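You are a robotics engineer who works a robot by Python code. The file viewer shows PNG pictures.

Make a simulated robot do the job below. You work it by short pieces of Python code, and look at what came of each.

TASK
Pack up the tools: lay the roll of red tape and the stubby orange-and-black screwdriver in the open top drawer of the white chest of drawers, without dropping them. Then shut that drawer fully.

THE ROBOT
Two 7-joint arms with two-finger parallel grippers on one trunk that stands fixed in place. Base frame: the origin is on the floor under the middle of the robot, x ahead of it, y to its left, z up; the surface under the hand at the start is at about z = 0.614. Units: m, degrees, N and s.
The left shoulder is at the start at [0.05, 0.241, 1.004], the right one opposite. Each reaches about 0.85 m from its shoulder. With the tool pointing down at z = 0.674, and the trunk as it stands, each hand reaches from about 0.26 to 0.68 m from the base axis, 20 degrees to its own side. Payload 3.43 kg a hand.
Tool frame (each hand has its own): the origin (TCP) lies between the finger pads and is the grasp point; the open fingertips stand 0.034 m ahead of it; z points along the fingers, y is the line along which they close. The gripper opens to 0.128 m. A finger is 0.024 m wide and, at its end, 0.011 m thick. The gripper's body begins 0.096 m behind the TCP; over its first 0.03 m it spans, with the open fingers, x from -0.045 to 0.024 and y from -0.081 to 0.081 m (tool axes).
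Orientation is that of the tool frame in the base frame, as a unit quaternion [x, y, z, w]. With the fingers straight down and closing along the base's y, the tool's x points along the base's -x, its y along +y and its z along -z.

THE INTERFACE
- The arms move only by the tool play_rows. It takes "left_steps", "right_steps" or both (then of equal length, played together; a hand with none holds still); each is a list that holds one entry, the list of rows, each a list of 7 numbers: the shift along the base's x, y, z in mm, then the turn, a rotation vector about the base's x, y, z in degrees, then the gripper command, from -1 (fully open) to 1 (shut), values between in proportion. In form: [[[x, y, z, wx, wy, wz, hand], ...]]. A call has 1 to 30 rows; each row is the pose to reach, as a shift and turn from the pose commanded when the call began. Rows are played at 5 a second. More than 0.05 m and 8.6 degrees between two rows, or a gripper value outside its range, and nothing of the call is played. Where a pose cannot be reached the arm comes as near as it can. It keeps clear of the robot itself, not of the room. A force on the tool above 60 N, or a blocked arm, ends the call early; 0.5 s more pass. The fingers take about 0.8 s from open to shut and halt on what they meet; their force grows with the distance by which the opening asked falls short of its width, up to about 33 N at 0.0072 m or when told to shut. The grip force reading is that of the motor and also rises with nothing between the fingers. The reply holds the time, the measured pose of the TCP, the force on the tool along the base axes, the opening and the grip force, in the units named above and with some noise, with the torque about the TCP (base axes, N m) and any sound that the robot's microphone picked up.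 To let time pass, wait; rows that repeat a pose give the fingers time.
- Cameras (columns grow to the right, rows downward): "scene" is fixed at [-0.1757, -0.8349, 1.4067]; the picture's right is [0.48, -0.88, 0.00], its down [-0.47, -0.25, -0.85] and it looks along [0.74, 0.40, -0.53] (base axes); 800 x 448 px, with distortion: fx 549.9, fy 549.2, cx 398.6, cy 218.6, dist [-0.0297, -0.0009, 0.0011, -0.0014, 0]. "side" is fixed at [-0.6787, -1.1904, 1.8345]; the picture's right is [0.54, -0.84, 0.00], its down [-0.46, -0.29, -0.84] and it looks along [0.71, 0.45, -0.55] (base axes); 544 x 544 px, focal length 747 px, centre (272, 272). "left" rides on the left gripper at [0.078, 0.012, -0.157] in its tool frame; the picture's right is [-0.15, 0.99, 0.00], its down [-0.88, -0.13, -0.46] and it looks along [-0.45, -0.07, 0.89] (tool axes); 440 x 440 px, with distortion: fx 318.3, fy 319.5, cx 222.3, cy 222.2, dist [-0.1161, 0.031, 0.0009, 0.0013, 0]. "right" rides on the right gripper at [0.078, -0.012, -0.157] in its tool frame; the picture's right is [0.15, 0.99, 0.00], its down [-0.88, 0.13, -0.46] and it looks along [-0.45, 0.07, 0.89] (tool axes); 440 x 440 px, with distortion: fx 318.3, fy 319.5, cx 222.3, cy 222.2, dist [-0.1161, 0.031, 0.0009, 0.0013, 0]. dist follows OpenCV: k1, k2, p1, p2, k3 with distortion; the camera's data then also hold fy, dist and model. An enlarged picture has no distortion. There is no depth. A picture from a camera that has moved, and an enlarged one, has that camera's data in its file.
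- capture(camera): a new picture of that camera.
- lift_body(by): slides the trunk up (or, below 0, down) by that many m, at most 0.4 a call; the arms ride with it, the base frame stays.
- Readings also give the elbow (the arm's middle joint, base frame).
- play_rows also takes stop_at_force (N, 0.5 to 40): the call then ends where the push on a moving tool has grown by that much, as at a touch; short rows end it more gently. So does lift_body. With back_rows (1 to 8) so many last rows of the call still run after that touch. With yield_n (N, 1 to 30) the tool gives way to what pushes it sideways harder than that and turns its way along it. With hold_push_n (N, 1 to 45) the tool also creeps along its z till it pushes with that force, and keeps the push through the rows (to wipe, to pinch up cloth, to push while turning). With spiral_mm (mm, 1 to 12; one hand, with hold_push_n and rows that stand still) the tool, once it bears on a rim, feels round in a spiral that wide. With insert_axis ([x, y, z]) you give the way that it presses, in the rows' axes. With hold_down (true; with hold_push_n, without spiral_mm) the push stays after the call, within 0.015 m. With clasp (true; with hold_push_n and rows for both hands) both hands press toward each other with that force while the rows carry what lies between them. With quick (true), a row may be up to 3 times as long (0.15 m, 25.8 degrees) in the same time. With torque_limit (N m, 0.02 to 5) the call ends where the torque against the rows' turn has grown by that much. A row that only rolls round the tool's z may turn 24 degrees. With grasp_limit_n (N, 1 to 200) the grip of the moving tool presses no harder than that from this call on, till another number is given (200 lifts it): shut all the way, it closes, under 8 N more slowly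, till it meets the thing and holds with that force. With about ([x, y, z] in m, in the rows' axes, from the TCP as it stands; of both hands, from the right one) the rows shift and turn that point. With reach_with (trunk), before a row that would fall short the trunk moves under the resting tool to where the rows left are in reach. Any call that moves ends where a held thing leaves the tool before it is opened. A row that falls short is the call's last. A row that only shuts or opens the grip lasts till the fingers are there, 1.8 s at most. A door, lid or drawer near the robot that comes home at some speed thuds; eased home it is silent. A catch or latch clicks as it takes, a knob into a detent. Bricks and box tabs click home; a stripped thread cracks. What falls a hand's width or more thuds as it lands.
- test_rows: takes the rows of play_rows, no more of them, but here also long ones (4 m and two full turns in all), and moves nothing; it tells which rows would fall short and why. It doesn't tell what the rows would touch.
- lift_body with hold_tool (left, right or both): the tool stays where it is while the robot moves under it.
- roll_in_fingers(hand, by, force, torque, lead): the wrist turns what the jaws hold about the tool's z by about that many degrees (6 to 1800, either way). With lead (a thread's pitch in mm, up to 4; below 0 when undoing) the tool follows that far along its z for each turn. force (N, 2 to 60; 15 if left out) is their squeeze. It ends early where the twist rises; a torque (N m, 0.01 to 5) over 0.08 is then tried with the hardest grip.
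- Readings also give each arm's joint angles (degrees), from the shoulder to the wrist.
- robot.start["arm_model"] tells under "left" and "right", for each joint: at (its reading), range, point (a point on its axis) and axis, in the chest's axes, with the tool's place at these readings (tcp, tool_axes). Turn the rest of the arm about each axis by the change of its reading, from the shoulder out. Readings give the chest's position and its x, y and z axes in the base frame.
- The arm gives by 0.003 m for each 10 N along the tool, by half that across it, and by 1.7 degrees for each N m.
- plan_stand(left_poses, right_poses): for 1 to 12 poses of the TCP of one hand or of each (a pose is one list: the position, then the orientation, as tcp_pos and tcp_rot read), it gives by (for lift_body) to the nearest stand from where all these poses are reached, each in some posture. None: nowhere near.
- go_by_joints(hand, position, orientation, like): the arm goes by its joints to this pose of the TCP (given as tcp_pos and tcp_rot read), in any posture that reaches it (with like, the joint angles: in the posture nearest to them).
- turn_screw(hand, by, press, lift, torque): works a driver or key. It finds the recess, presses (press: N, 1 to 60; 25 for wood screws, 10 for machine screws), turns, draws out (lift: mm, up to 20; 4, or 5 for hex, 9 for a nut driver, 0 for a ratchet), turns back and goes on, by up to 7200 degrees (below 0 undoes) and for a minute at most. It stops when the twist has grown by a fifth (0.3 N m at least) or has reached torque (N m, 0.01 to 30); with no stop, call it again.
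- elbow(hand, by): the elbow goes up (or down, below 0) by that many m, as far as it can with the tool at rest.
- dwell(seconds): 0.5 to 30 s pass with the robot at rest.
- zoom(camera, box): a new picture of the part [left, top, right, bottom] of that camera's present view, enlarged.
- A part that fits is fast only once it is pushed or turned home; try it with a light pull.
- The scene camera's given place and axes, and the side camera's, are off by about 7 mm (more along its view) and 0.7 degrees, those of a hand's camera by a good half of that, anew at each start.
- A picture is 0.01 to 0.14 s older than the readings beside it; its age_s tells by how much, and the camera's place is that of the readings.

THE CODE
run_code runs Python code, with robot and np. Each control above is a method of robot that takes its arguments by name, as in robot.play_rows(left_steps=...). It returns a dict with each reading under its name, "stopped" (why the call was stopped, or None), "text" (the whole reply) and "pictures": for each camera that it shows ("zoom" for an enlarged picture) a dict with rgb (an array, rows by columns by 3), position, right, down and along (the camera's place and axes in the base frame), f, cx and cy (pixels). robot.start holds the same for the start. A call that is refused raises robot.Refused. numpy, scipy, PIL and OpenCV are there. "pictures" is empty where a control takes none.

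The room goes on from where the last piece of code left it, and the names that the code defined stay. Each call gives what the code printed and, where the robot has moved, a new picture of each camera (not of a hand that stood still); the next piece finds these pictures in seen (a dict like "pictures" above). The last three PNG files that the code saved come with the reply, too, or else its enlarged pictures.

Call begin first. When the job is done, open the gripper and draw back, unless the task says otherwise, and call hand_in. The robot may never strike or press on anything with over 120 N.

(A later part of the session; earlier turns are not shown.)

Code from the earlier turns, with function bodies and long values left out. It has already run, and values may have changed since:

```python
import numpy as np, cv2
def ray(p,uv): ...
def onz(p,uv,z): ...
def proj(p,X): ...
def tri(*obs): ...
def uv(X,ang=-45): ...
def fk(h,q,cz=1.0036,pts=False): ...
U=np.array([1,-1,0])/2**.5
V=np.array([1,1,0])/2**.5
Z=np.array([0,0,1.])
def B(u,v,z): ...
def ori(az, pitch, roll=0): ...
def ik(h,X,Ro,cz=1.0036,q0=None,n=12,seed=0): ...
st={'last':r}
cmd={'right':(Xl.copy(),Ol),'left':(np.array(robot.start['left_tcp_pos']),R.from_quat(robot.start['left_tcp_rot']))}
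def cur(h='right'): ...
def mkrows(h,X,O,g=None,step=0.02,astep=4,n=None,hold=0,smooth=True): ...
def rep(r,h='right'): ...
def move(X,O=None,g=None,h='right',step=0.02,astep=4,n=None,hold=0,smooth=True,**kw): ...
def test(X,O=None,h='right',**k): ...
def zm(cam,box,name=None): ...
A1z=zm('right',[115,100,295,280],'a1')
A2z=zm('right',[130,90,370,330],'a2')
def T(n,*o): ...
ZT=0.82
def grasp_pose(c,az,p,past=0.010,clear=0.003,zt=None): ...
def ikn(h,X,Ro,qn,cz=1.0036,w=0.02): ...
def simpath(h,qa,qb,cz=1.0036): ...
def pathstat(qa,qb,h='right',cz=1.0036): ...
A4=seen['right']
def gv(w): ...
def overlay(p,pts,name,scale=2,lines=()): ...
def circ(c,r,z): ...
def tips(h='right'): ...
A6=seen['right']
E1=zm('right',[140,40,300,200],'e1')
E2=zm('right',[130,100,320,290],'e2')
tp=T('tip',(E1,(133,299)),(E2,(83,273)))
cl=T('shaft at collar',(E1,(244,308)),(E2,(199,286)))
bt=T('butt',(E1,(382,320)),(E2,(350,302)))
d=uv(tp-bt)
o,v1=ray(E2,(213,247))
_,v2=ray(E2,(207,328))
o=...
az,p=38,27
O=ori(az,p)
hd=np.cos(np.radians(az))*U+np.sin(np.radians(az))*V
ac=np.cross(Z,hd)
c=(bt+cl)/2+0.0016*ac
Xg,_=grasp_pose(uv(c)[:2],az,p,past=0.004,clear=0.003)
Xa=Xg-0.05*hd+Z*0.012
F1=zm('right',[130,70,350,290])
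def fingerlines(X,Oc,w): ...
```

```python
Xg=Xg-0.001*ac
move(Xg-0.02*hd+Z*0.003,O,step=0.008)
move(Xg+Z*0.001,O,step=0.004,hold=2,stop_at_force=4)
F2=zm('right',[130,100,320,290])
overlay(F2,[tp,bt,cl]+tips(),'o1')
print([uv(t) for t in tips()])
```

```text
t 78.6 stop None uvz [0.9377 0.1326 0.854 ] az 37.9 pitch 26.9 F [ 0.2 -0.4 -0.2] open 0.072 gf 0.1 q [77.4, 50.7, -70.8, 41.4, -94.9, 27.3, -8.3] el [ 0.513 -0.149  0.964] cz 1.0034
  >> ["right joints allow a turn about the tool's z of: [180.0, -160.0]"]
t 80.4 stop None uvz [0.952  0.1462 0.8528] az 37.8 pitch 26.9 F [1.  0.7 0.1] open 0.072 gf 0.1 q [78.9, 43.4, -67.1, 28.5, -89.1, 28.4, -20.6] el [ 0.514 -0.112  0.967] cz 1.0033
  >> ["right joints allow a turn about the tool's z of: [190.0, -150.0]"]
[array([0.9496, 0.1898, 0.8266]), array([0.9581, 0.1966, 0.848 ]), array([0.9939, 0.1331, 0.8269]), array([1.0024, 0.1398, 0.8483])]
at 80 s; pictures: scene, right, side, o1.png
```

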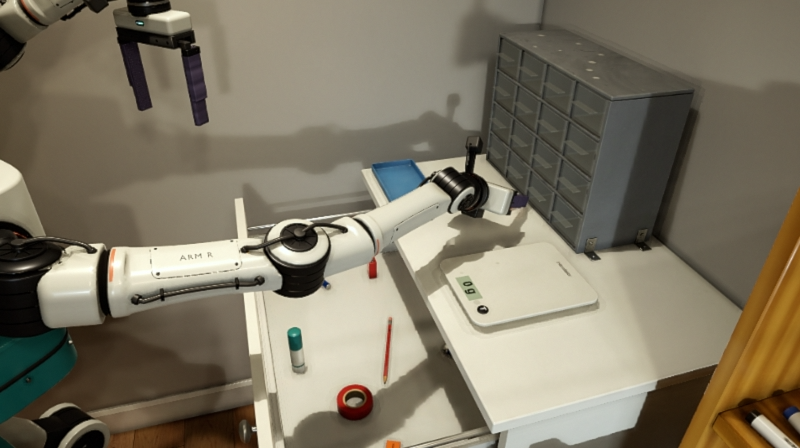

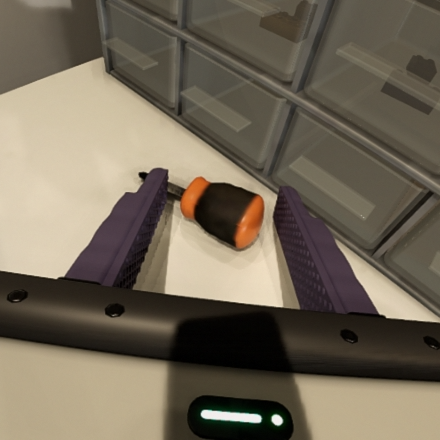

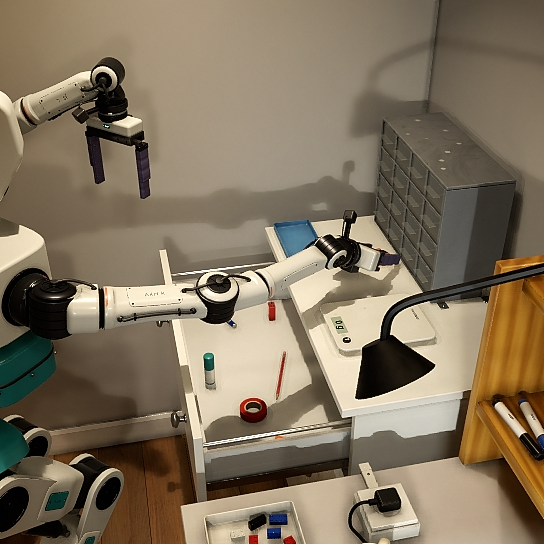

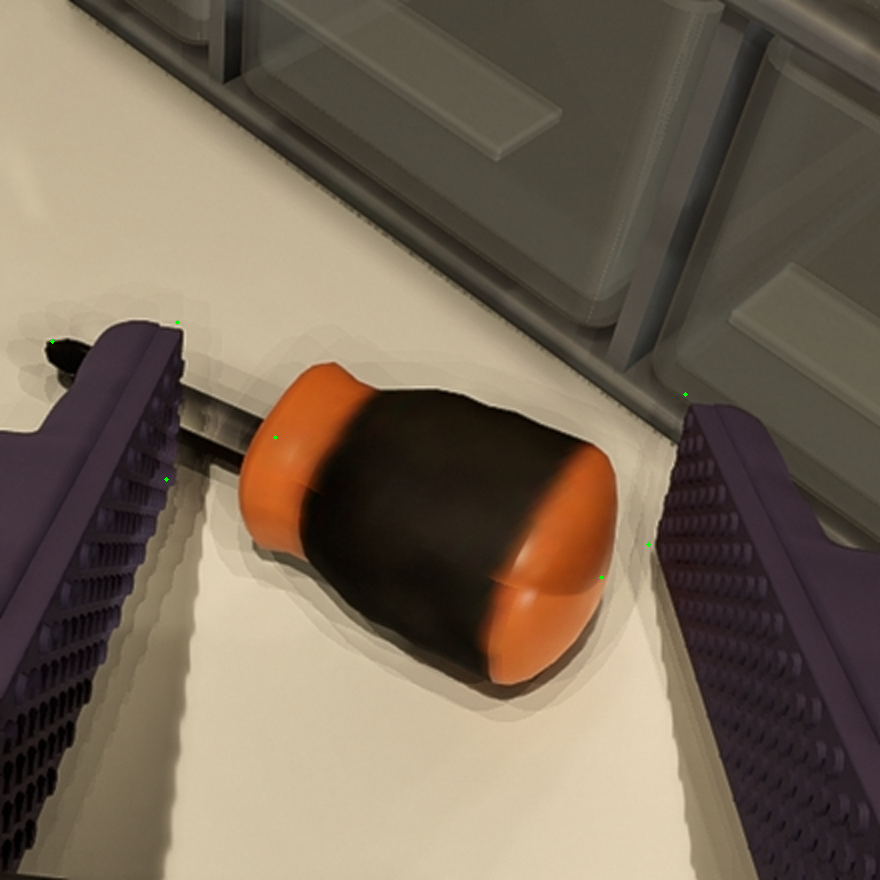

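```python
Xg2=Xg+0.0015*hd-Z*0.002
move(Xg2,O,n=2,hold=2,stop_at_force=4)
move(cmd['right'][0],O,g=1,n=1,hold=3,grasp_limit_n=7)
F3=zm('right',[130,100,320,290],'o1')
```

```text
t 81.4 stop None uvz [0.9541 0.1463 0.8477] az 38.0 pitch 26.9 F [0.3 0.7 0.9] open 0.072 gf 0.1 q [78.6, 42.4, -66.1, 26.4, -87.8, 28.3, -23.2] el [ 0.513 -0.107  0.961] cz 1.0034
  >> ["right joints allow a turn about the tool's z of: [190.0, -150.0]"]
t 84.6 stop None uvz [0.9541 0.1463 0.8479] az 38.1 pitch 26.9 F [ 0.1 -0.1 -0.7] open 0.0543 gf 7.2 q [78.6, 42.4, -66.2, 26.5, -87.9, 28.3, -22.9] el [ 0.513 -0.107  0.961] cz 1.0034
  >> ["right joints allow a turn about the tool's z of: [190.0, -150.0]"]
at 85 s; pictures: scene, right, side, o1.png
```

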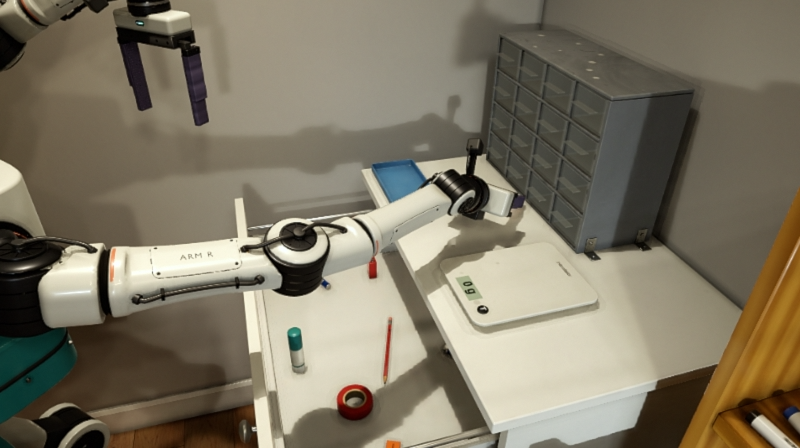

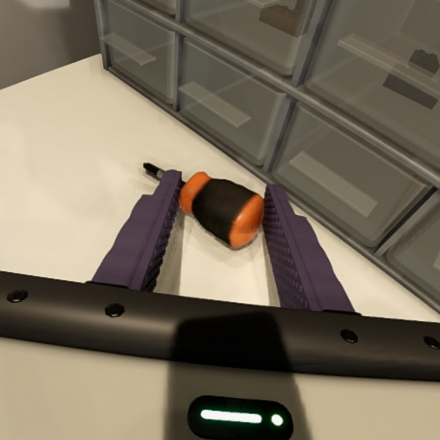

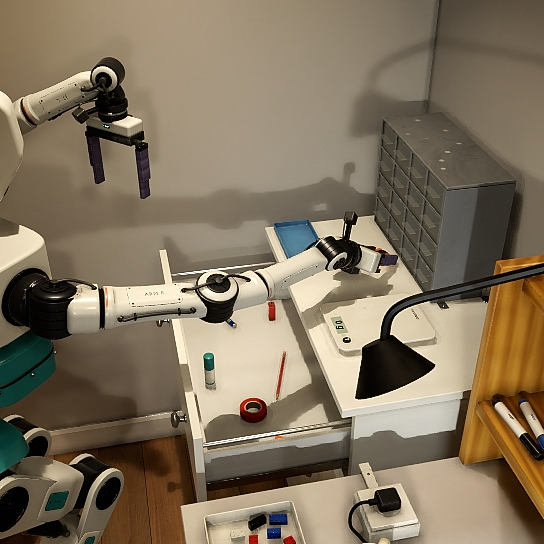

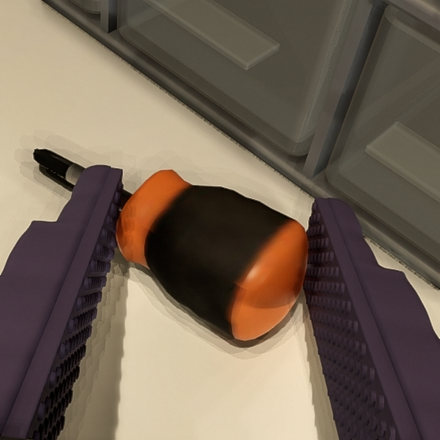

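```python
X0=cmd['right'][0];zg=cur()[0][2]
move(X0+Z*0.006-0.004*hd,O,n=3)
move(X0+Z*0.007-0.07*hd,O,step=0.008,hold=1)
F4=zm('right',[130,100,320,290],'o1')
```

```text
t 85.6 stop None uvz [0.9499 0.1437 0.8542] az 37.8 pitch 26.9 F [-0.2  0.4 -0.7] open 0.0543 gf 6.6 q [78.9, 44.1, -67.4, 29.4, -89.5, 28.6, -19.8] el [ 0.514 -0.113  0.966] cz 1.0033
  >> ["right joints allow a turn about the tool's z of: [190.0, -150.0]"]
t 88.0 stop None uvz [0.8993 0.1037 0.8545] az 37.8 pitch 26.9 F [-0.6 -0.5 -0.5] open 0.0543 gf 7.1 q [75.0, 63.6, -74.0, 63.1, -108.4, 26.6, 12.6] el [ 0.502 -0.218  0.971] cz 1.0033
  >> ["right joints allow a turn about the tool's z of: [170.0, -190.0]"]
at 88 s; pictures: scene, right, side, o1.png
```

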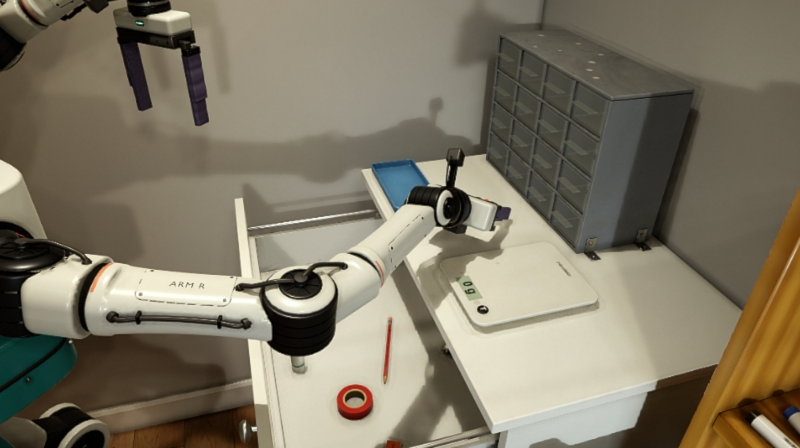

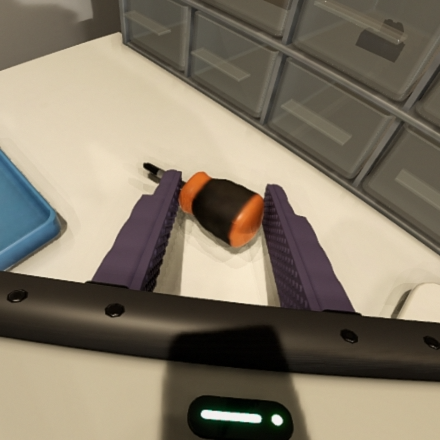

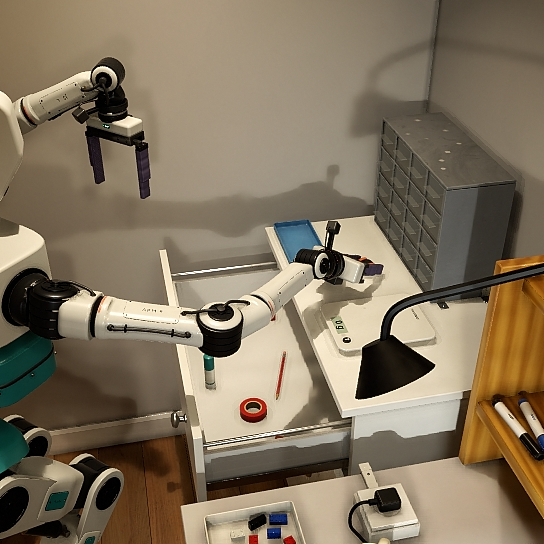

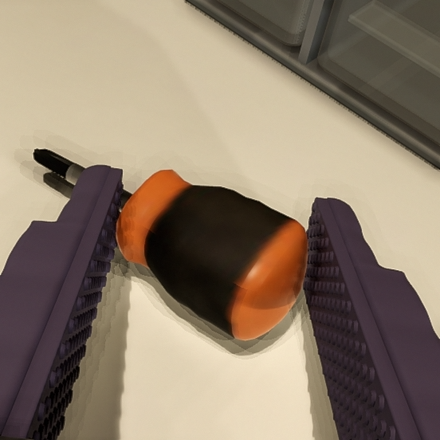

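```python
O1=ori(10,27);X1,_=grasp_pose((0.87,0.085),10,27,past=0.005,clear=0.011)
O2=ori(-12,27);X2,_=grasp_pose((0.785,0.075),-12,27,past=0.005,clear=0.011)
test(X1,O1);test(X2,O2)
move(X1,O1,step=0.01,astep=2.5)
move(X2,O2,step=0.01,astep=2.5,hold=1)
Xd=X2.copy();Xd[2]=zg-0.004
move(Xd,O2,step=0.0015,smooth=False,stop_at_force=2.5)
print(zg)
F5=zm('right',[130,100,320,290],'o1')
```

```text
every row is in reach
every row is in reach
t 90.8 stop None uvz [0.8518 0.0833 0.8573] az 10.1 pitch 27.1 F [-0.4 -0.4 -1. ] open 0.0543 gf 7.1 q [70.5, 63.1, -70.3, 85.1, -156.4, 60.4, 71.1] el [ 0.503 -0.218  0.959] cz 1.0069
  >> ["right joints allow a turn about the tool's z of: [110.0, -270.0]"]
t 93.1 stop None uvz [0.7662 0.0814 0.8571] az -12.1 pitch 27.0 F [ 0.5  0.5 -1.3] open 0.0543 gf 7.3 q [74.2, 54.6, -75.7, 95.1, -162.0, 96.5, 90.6] el [ 0.51  -0.171  0.956] cz 1.0047
  >> ["right joints allow a turn about the tool's z of: [80.0, -290.0]"]
t 95.5 stop stopped in row 9 (right hand): the force on the tool changed by as much as was asked; the commanded pose now lies on the row's line, as far along as the tool got uvz [0.7649 0.08   0.8486] az -12.1 pitch 27.0 F [0.3 0.3 1.1] open 0.0543 gf 7.0 q [79.6, 55.3, -84.4, 95.2, -158.8, 94.8, 94.8] el [ 0.516 -0.174  0.97 ] cz 1.0029
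  >> ["right joints allow a turn about the tool's z of: [80.0, -290.0]", "stopped in row 9 (right hand): the force on the tool changed by as much as was asked; the commanded pose now lies on the row's line, as far along as the tool got"]
0.8479
at 96 s; pictures: scene, right, side, o1.png
```

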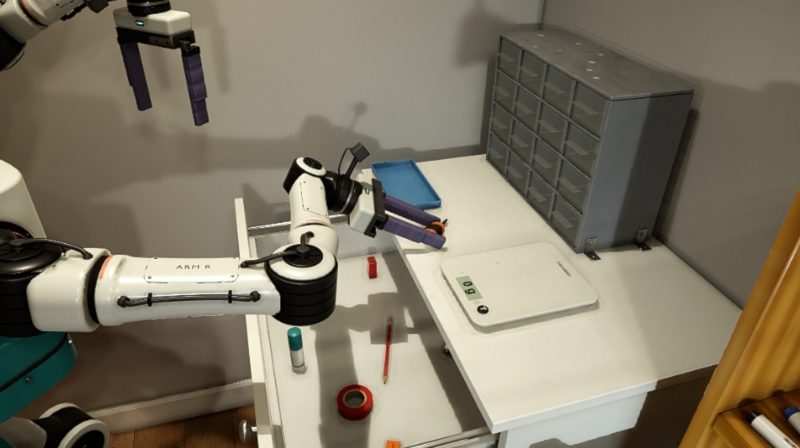

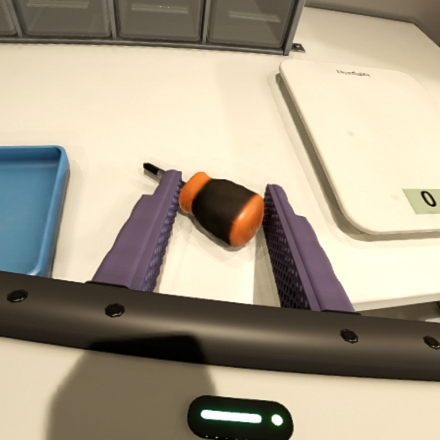

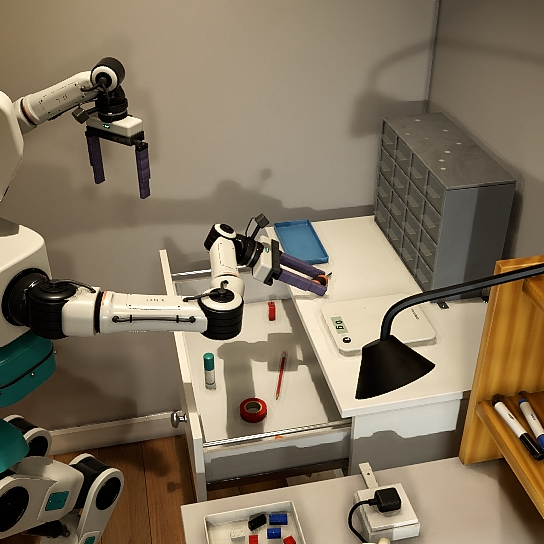

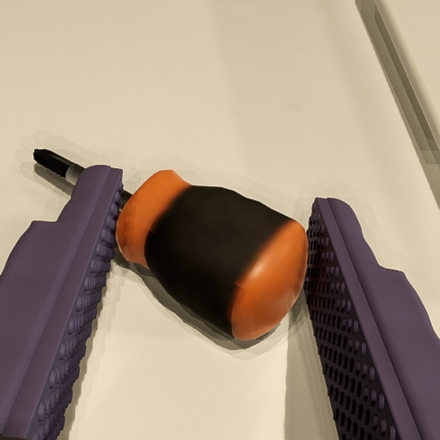

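```python
X0,O=cmd['right']
move(X0,g=gv(0.068),n=1,hold=5)
F6=zm('right',[130,100,320,290],'o1')
```

```text
t 97.3 stop None uvz [0.7649 0.08   0.8486] az -12.1 pitch 27.0 F [-0.2  0.9 -0.6] open 0.068 gf 0.0 q [79.6, 55.3, -84.4, 95.2, -158.8, 94.8, 94.8] el [ 0.516 -0.174  0.97 ] cz 1.003
  >> ["right joints allow a turn about the tool's z of: [80.0, -290.0]"]
at 97 s; pictures: scene, right, side, o1.png
```

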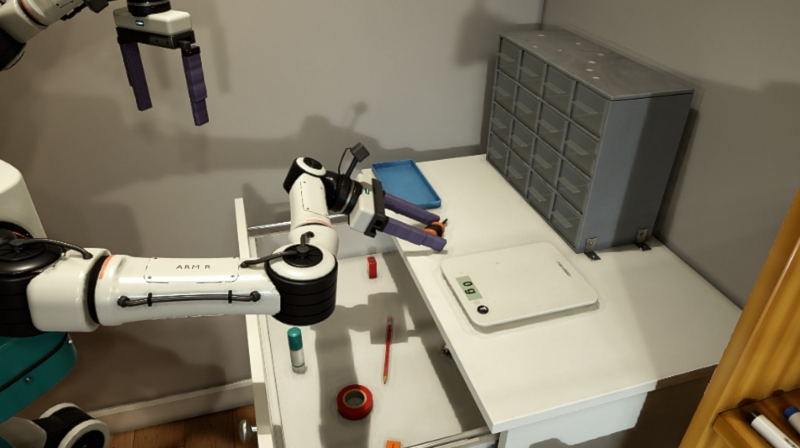

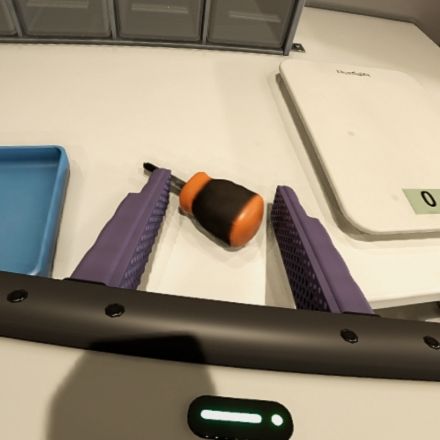

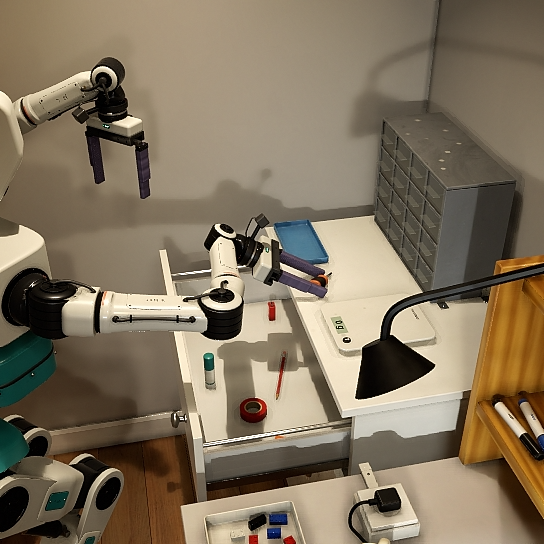

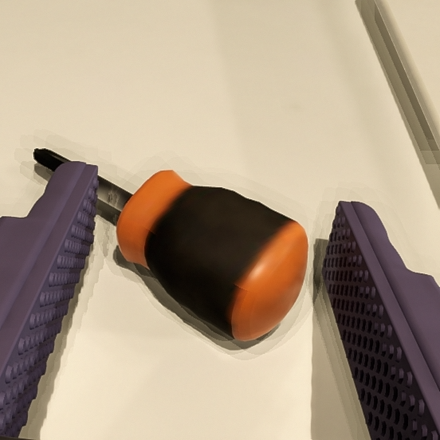

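```python
print(uv(onz(F6,(33,151),0.8245)),uv(onz(F6,(298,296),0.838)))
move(X0+B(-0.008,0,0.055),step=0.012)
O=ori(47,80)
Xg,_=grasp_pose((0.785,0.075),47,80,past=-0.009,clear=0.004)
test(Xg+Z*0.055,O);test(Xg,O)
move(Xg+Z*0.055,O,hold=2)
G1=zm('right',[130,80,320,270],'o1')
```

```text
[0.8333 0.1254 0.8245] [0.7662 0.0566 0.838 ]
t 98.7 stop None uvz [0.7564 0.0808 0.9014] az -12.1 pitch 27.1 F [0.1 0.2 0. ] open 0.068 gf 0.0 q [84.4, 55.7, -81.3, 97.5, -155.9, 99.6, 89.5] el [ 0.517 -0.172  0.988] cz 1.003
  >> ["right joints allow a turn about the tool's z of: [90.0, -280.0]"]
every row is in reach
every row is in reach
t 103.2 stop None uvz [0.7833 0.0738 0.9146] az 48.7 pitch 79.9 F [ 0.3 -0.   0.4] open 0.068 gf 0.0 q [99.9, 42.1, -71.9, 33.6, -104.6, 99.9, -11.9] el [ 0.514 -0.105  1.052] cz 1.003
  >> ["right joints allow a turn about the tool's z of: [180.0, -160.0]"]
at 103 s; pictures: scene, right, side, o1.png
```

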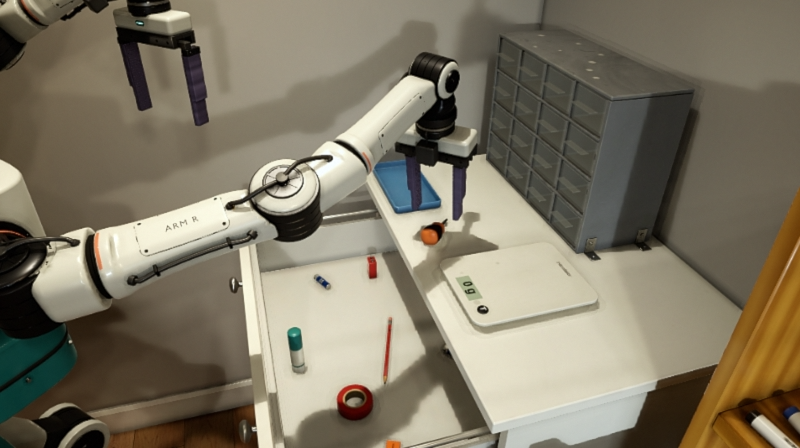

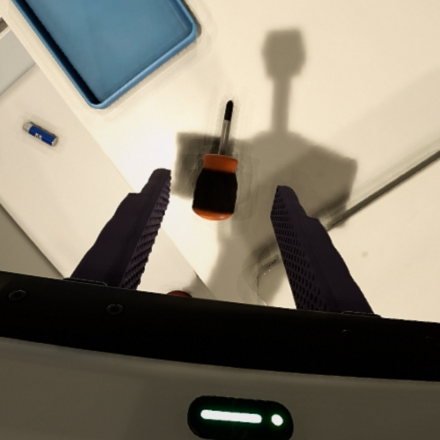

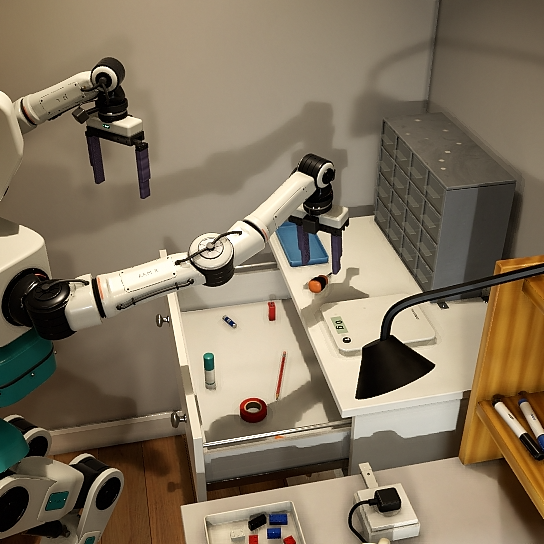

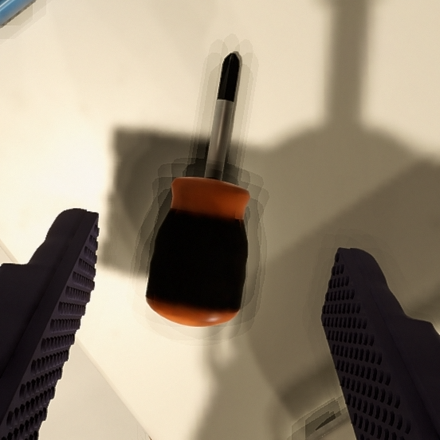

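```python
t2=uv(onz(G1,(233,52),0.8245));b2=uv(onz(G1,(192,326),0.838));h2=uv(onz(G1,(199,257),0.836))
az=np.degrees(np.arctan2(*(t2-b2)[[1,0]]));print(t2,b2,h2,az)
O=ori(az,80)
Xg,_=grasp_pose(h2[:2],az,80,past=-0.010,clear=0.004)
move(Xg+Z*0.025,O,step=0.01)
move(Xg,O,step=0.004,hold=1,stop_at_force=4)
G2=zm('right',[130,80,320,270],'o1')
if not st['last']['stopped']:
    move(cmd['right'][0],O,g=1,n=1,hold=3,grasp_limit_n=18)
    zgrip=cur()[0][2]-ZT;print(zgrip)
    move(Xg+Z*0.02,O,step=0.005,hold=1)
    G3=zm('right',[130,80,320,270],'o2')
```

```text
[0.8298 0.1247 0.8245] [0.7651 0.0567 0.838 ] [0.7813 0.0755 0.836 ] 46.45340038859635
t 104.5 stop None uvz [0.7786 0.0716 0.8835] az 47.1 pitch 80.0 F [-0.6  0.1 -0.7] open 0.068 gf 0.0 q [95.3, 46.2, -71.3, 41.9, -103.2, 97.7, -7.3] el [ 0.519 -0.125  1.03 ] cz 1.003
  >> ["right joints allow a turn about the tool's z of: [180.0, -160.0]"]
t 106.3 stop None uvz [0.7785 0.0738 0.8588] az 47.1 pitch 80.0 F [-0.3  0.3  0.3] open 0.068 gf 0.1 q [92.1, 47.4, -71.2, 44.3, -102.6, 95.1, -6.2] el [ 0.516 -0.129  1.017] cz 1.003
  >> ["right joints allow a turn about the tool's z of: [180.0, -160.0]"]
t 108.9 stop None uvz [0.7794 0.0735 0.8599] az 47.1 pitch 80.0 F [ 0.   0.1 -0.2] open 0.0353 gf 16.2 q [92.0, 47.7, -71.1, 44.7, -102.6, 95.1, -6.1] el [ 0.518 -0.131  1.016] cz 1.003
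  >> ["right joints allow a turn about the tool's z of: [180.0, -160.0]"]
0.03990000000000005
t 110.2 stop None uvz [0.7794 0.072  0.8773] az 47.8 pitch 80.0 F [ 0.4 -0.3 -0.9] open 0.0353 gf 15.5 q [94.6, 46.3, -71.3, 42.1, -103.1, 97.0, -7.3] el [ 0.514 -0.126  1.026] cz 1.003
  >> ["right joints allow a turn about the tool's z of: [180.0, -160.0]"]
at 110 s; pictures: scene, right, side, o1.png, o2.png
```

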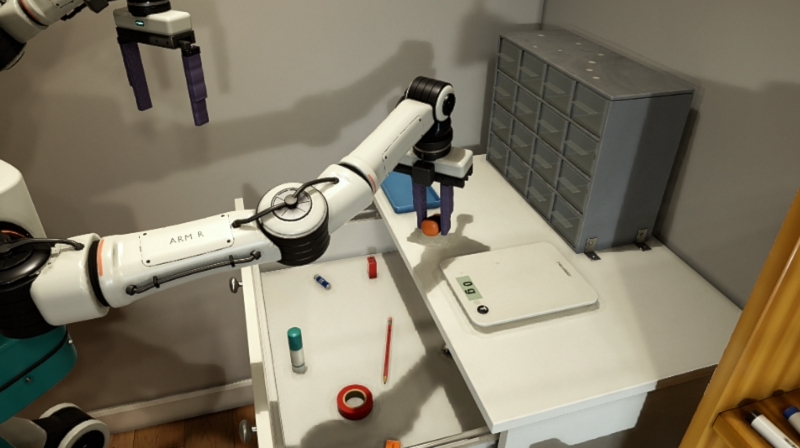

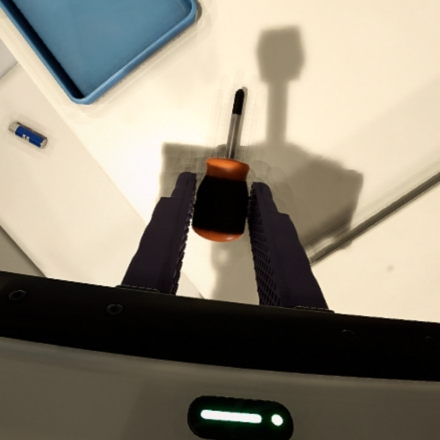

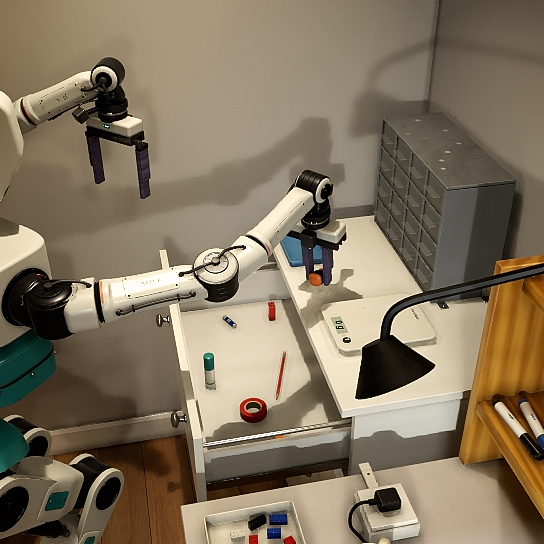

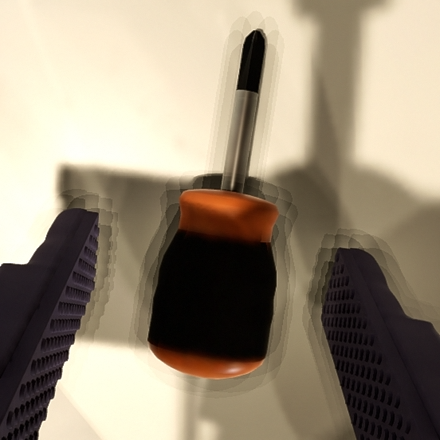

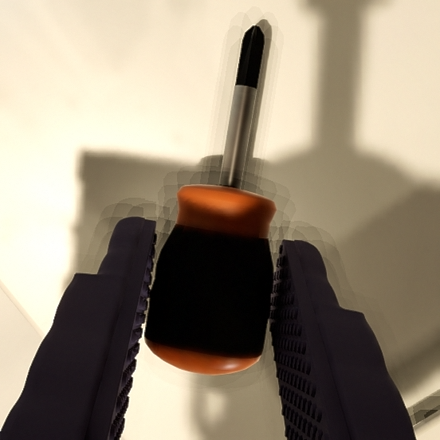

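```python
O=ori(10,80)
move(Xg+Z*0.04,step=0.01)
test(B(0.59,0.125,0.89),O)
move(B(0.59,0.125,0.89),O,step=0.012,astep=2.5)
test(B(0.585,0.13,0.65),O)
move(B(0.585,0.13,0.76),O,step=0.015,hold=1)
overlay(robot.capture(camera='right')['pictures']['right'],[B(0.655,0.142,0.614)],'o1',lines=[circ((0.59,0.131),0.03,0.614)])
```

```text
t 111.2 stop None uvz [0.7797 0.0735 0.8983] az 47.1 pitch 80.0 F [ 0.1 -0.2 -0.3] open 0.0353 gf 16.1 q [97.2, 45.1, -71.4, 39.7, -103.7, 98.9, -8.3] el [ 0.515 -0.116  1.038] cz 1.003
  >> ["right joints allow a turn about the tool's z of: [180.0, -160.0]"]
every row is in reach
t 115.1 stop None uvz [0.5931 0.1242 0.8892] az 12.1 pitch 80.1 F [ 0.8 -0.7 -0.6] open 0.0353 gf 15.7 q [95.6, 54.1, -76.0, 94.1, -95.0, 105.4, 73.1] el [ 0.514 -0.166  1.028] cz 1.003
  >> ["right joints allow a turn about the tool's z of: [100.0, -240.0]"]
every row is in reach
t 117.3 stop None uvz [0.5856 0.1295 0.7579] az 11.3 pitch 80.2 F [-0.1 -1.1  0.1] open 0.0353 gf 15.3 q [81.3, 56.3, -80.7, 99.2, -104.0, 90.3, 77.0] el [ 0.511 -0.179  0.98 ] cz 1.0029
  >> ["right joints allow a turn about the tool's z of: [90.0, -250.0]"]
at 117 s; pictures: scene, right, side, o1.png
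```

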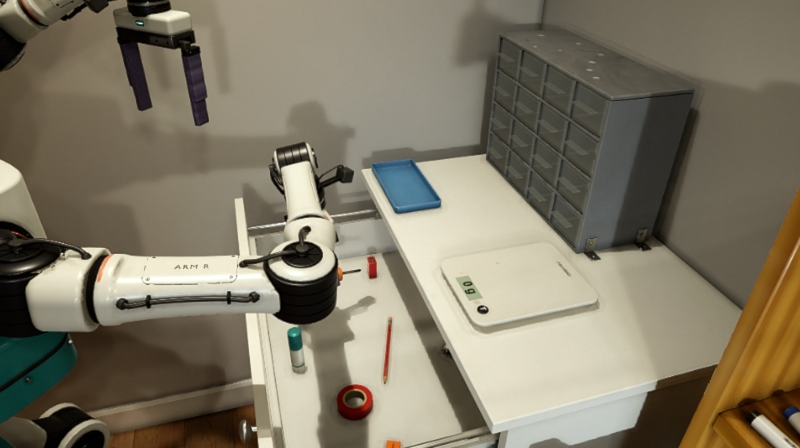

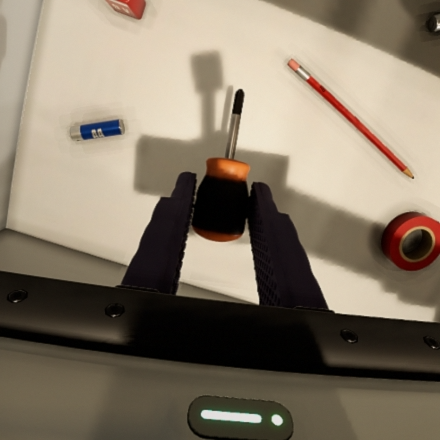

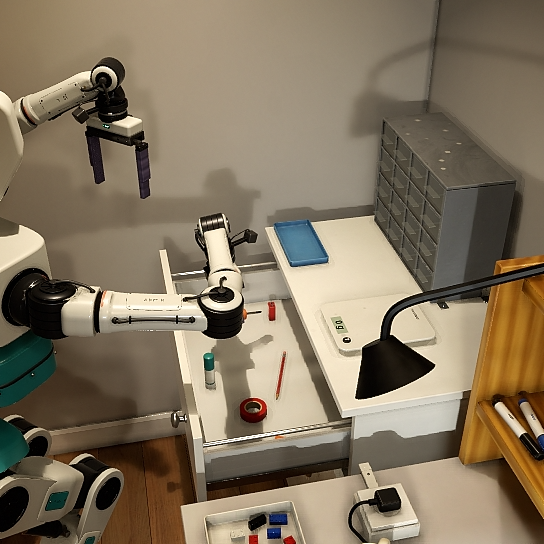

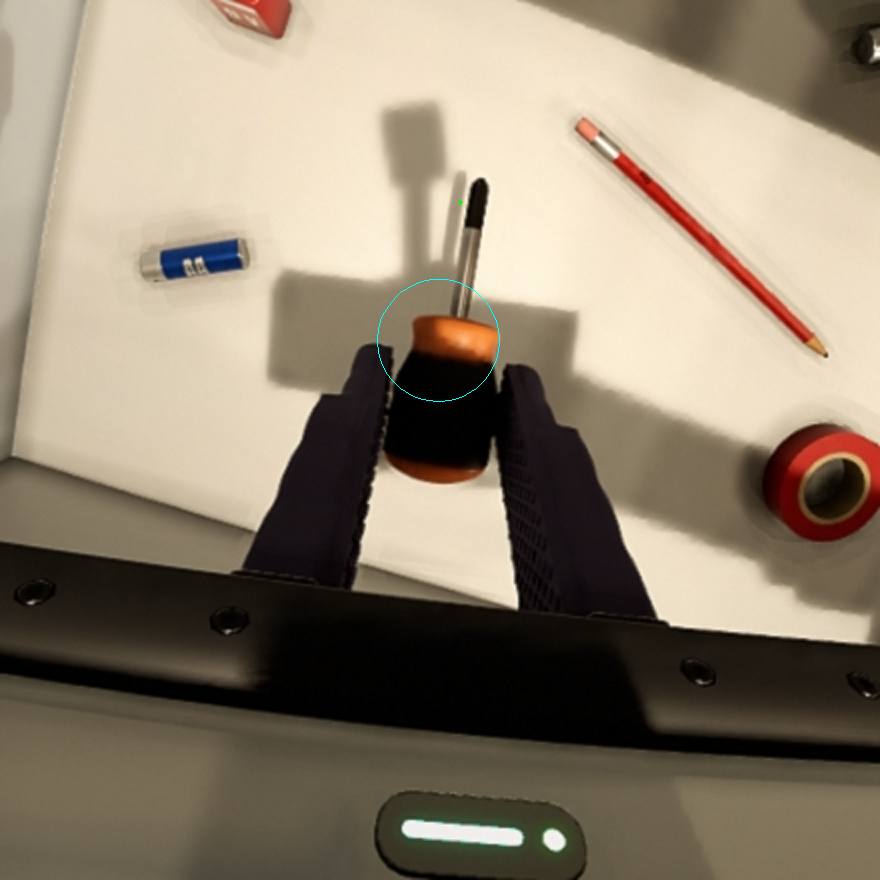

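```python
move(B(0.585,0.135,0.71),O,step=0.01)
if st['last']['right_elbow'][2]>0.91:
    move(B(0.585,0.135,0.667),O,step=0.005,stop_at_force=5)
    if not st['last']['stopped']:
        move(B(0.585,0.135,0.645),O,step=0.0015,smooth=False,stop_at_force=2.5)
print('floor',cur()[0][2]-zgrip)
zm('right',[130,80,320,270],'o1');
```

```text
t 118.9 stop None uvz [0.5873 0.1341 0.7087] az 11.3 pitch 80.2 F [-0.2  0.2 -0.7] open 0.0353 gf 15.9 q [76.3, 54.6, -82.6, 96.9, -107.9, 84.7, 77.5] el [ 0.512 -0.17   0.959] cz 1.0029
  >> ["right joints allow a turn about the tool's z of: [90.0, -250.0]"]
t 121.2 stop None uvz [0.5854 0.1346 0.6654] az 11.3 pitch 80.2 F [ 0.2  0.1 -0.8] open 0.0353 gf 15.6 q [71.9, 53.7, -84.2, 95.1, -111.1, 79.8, 77.9] el [ 0.508 -0.173  0.94 ] cz 1.0029
  >> ["right joints allow a turn about the tool's z of: [100.0, -250.0]"]
t 123.8 stop stopped in row 10 (right hand): the force on the tool changed by as much as was asked; the commanded pose now lies on the row's line, as far along as the tool got uvz [0.5848 0.136  0.6544] az 11.5 pitch 80.1 F [-0.6 -0.4 -0.4] open 0.035 gf 16.1 q [70.6, 53.1, -84.6, 94.1, -112.1, 78.4, 78.0] el [ 0.506 -0.167  0.94 ] cz 1.0029
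  >> ["right joints allow a turn about the tool's z of: [100.0, -250.0]", "stopped in row 10 (right hand): the force on the tool changed by as much as was asked; the commanded pose now lies on the row's line, as far along as the tool got"]
floor 0.6144999999999999
at 124 s; pictures: scene, right, side, o1.png
```

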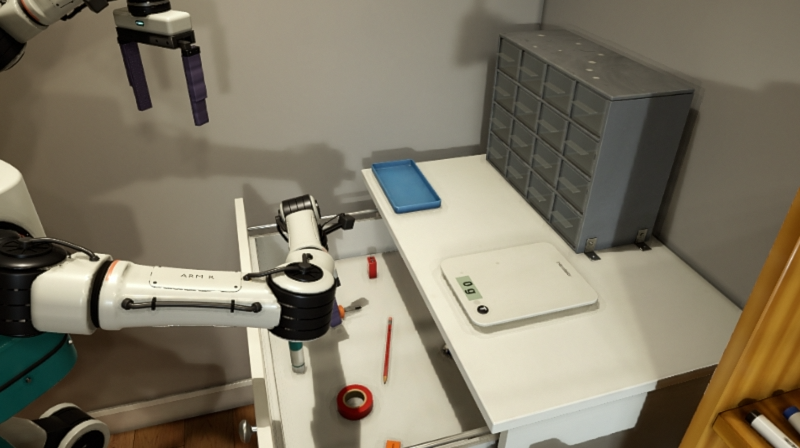

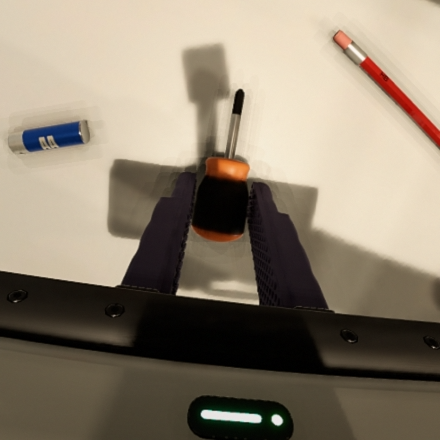

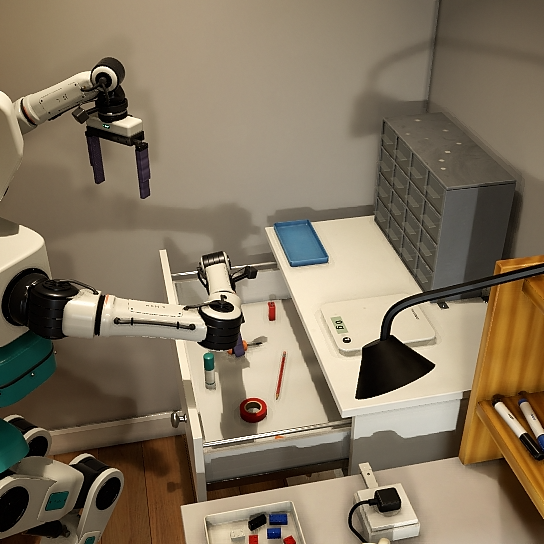

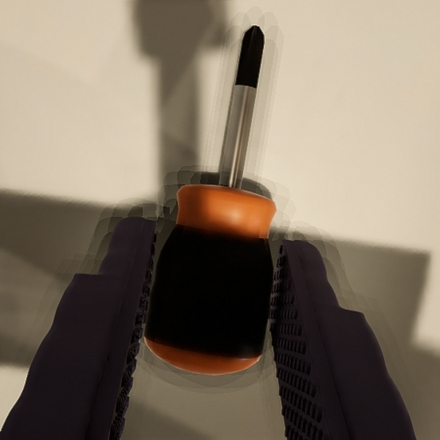

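```python
X0,O=cmd['right']
move(X0,g=gv(0.056),n=1,hold=4)
move(X0+Z*0.05,step=0.01)
move(B(0.59,0.12,0.88),ori(10,78),step=0.02)
move(B(0.59,0.02,0.90),ori(0,76),step=0.02,hold=1)
```

```text
t 125.4 stop None uvz [0.5848 0.136  0.6544] az 11.5 pitch 80.1 F [-0.5 -0.6 -0.4] open 0.056 gf 0.0 q [70.6, 53.1, -84.5, 94.1, -112.1, 78.4, 78.0] el [ 0.506 -0.167  0.94 ] cz 1.0029
  >> ["right joints allow a turn about the tool's z of: [100.0, -250.0]"]
t 127.1 stop None uvz [0.5862 0.1346 0.7054] az 12.2 pitch 80.1 F [0.2 0.5 0.8] open 0.056 gf 0.1 q [75.1, 54.5, -81.7, 97.0, -108.6, 84.7, 77.6] el [ 0.512 -0.17   0.955] cz 1.0029
  >> ["right joints allow a turn about the tool's z of: [90.0, -250.0]"]
t 129.5 stop None uvz [0.5896 0.1194 0.8791] az 10.4 pitch 77.9 F [ 0.3 -0.   0.8] open 0.056 gf 0.0 q [91.9, 55.7, -73.0, 98.4, -98.5, 105.3, 75.0] el [ 0.514 -0.175  1.015] cz 1.0029
  >> ["right joints allow a turn about the tool's z of: [100.0, -240.0]"]
t 131.1 stop None uvz [0.588  0.0192 0.8987] az -0.0 pitch 76.1 F [0.1 0.9 0.1] open 0.056 gf 0.0 q [92.8, 71.5, -69.4, 110.3, -95.5, 109.6, 81.0] el [ 0.488 -0.256  1.014] cz 1.0029
  >> ["right joints allow a turn about the tool's z of: [90.0, -250.0]"]
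at 131 s; pictures: scene, right, side
```

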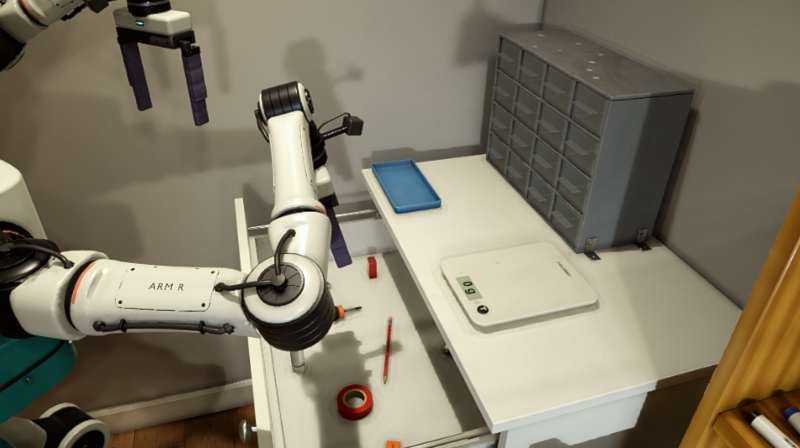

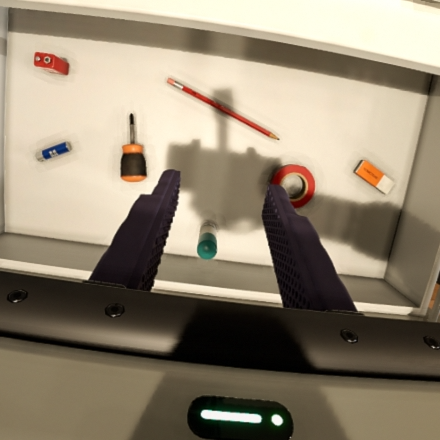

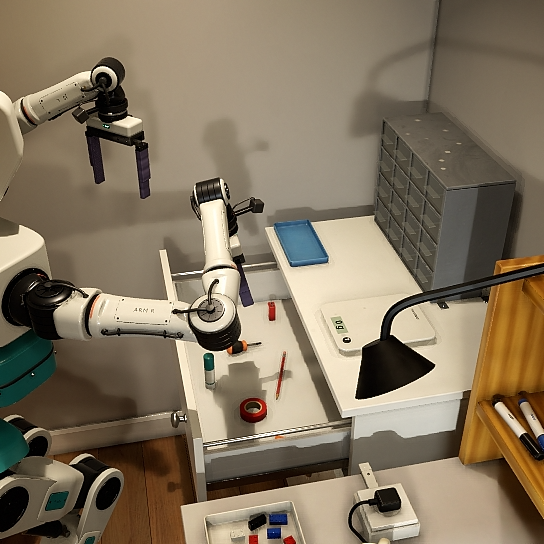

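```python
H0=seen['right']
def push_pose(u,v,z,p,az=0):
    o=ori(az,p);return B(u,v,z)-o.apply([0.012,0,0.034]),o
qc=np.array(st['last']['right_joint angles'])
for cz in [1.003,1.10]:
  q=qc
  for u,z,p in [(0.5,0.85,78),(0.405,0.84,80),(0.405,0.76,80),(0.43,0.76,80),(0.5,0.76,70),(0.6,0.76,58),(0.73,0.76,45)]:
    X,o=push_pose(u,0.02,z,p);e,q=ikn('right',X,o,q,cz);P=fk('right',q,cz,True)[2]
    print(cz,u,z,p,round(e,1),q.round(0),uv(P[3]).round(2),P[5].round(2))
for u,z,p in [(0.405,0.84,80),(0.405,0.76,80)]:
    test(*push_pose(u,0.02,z,p))
```

```text
1.003 0.5 0.85 78 0.0 [ 93.  72. -69. 130. -86. 110. 102.] [ 0.49 -0.26  1.02] [ 0.32 -0.29  1.11]
1.003 0.405 0.84 80 0.0 [ 96.  65. -69. 143. -75. 109. 124.] [ 0.5  -0.22  1.03] [ 0.26 -0.23  1.1 ]
1.003 0.405 0.76 80 13.9 [ 86.  66. -80. 143. -91. 101. 121.] [ 0.5  -0.23  1.  ] [ 0.28 -0.23  1.03]
1.003 0.43 0.76 80 2.7 [ 86.  71. -80. 143. -94.  99. 116.] [ 0.49 -0.25  1.  ] [ 0.28 -0.25  1.02]
1.003 0.5 0.76 70 0.0 [  85.   74.  -83.  140. -108.   99.  110.] [ 0.49 -0.27  1.  ] [ 0.29 -0.27  1.01]
1.003 0.6 0.76 58 0.0 [  83.   76.  -87.  132. -125.   94.  100.] [ 0.48 -0.28  0.99] [ 0.33 -0.3   0.98]
1.003 0.73 0.76 45 0.0 [  81.   75.  -91.  114. -142.   81.   92.] [ 0.48 -0.27  0.99] [ 0.39 -0.36  0.94]
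1.1 0.5 0.85 78 0.0 [  81.   75.  -77.  134. -101.   97.  102.] [ 0.48 -0.28  1.09] [ 0.32 -0.29  1.11]
1.1 0.405 0.84 80 14.6 [ 82.  66. -80. 143. -95. 100. 121.] [ 0.5  -0.23  1.08] [ 0.28 -0.23  1.11]
1.1 0.405 0.76 80 6.3 [  72.   66.  -92.  143. -116.   91.  123.] [ 0.5  -0.23  1.06] [ 0.27 -0.23  1.02]
1.1 0.43 0.76 80 0.0 [  73.   70.  -92.  142. -116.   88.  118.] [ 0.49 -0.25  1.06] [ 0.28 -0.25  1.02]
1.1 0.5 0.76 70 0.0 [  73.   72.  -93.  137. -127.   88.  113.] [ 0.49 -0.26  1.06] [ 0.29 -0.27  1.01]
1.1 0.6 0.76 58 0.0 [  72.   73.  -96.  127. -140.   83.  107.] [ 0.49 -0.27  1.06] [ 0.33 -0.3   0.98]
1.1 0.73 0.76 45 0.0 [  71.   70.  -98.  108. -152.   72.  103.] [ 0.49 -0.25  1.06] [ 0.39 -0.36  0.94]
every row is in reach
right hand would fall short: row 11, 12 (row 11: joint 4 at its end (1 is at the shoulder); short by 0.015 m and 0.0 degrees; the last pose is in reach with the trunk moved by -0.1 m; with reach_with the robot looks for a place from which the rows are in reach)
at 131 s; pictures: scene, side
```

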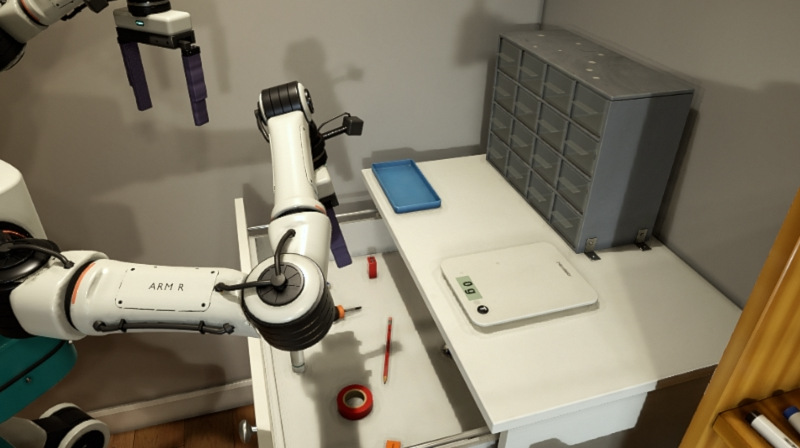

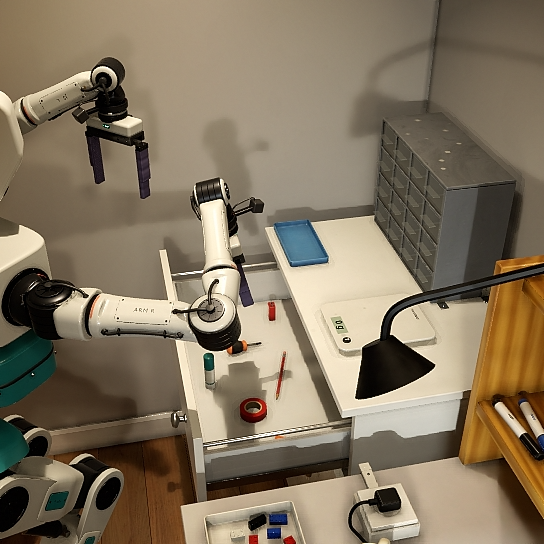

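```python
VP=0.065
for u,z,p in [(0.405,0.84,81),(0.405,0.76,81),(0.5,0.76,74),(0.73,0.76,45)]:
    test(*push_pose(u,VP,z,p))
X,O=push_pose(0.50,VP,0.84,78)
move(X,O,g=1,step=0.015,hold=3,grasp_limit_n=15)
H1=robot.capture(camera='right')['pictures']['right']
overlay(H1,[],'o1',lines=[[B(0.429,v,0.798) for v in np.linspace(-0.2,0.3,20)],[B(0.447,v,0.798) for v in np.linspace(-0.2,0.3,20)]])
```

```text
every row is in reach
every row is in reach
every row is in reach
every row is in reach
t 134.0 stop None uvz [0.4818 0.0632 0.8706] az 0.7 pitch 77.9 F [-0.1  0.3  0.6] open 0.0001 gf 0.0 q [94.0, 63.6, -73.9, 125.1, -89.1, 108.4, 105.2] el [ 0.503 -0.215  1.021] cz 1.0034
  >> ["right joints allow a turn about the tool's z of: [60.0, -270.0]"]
at 134 s; pictures: scene, right, side, o1.png
```

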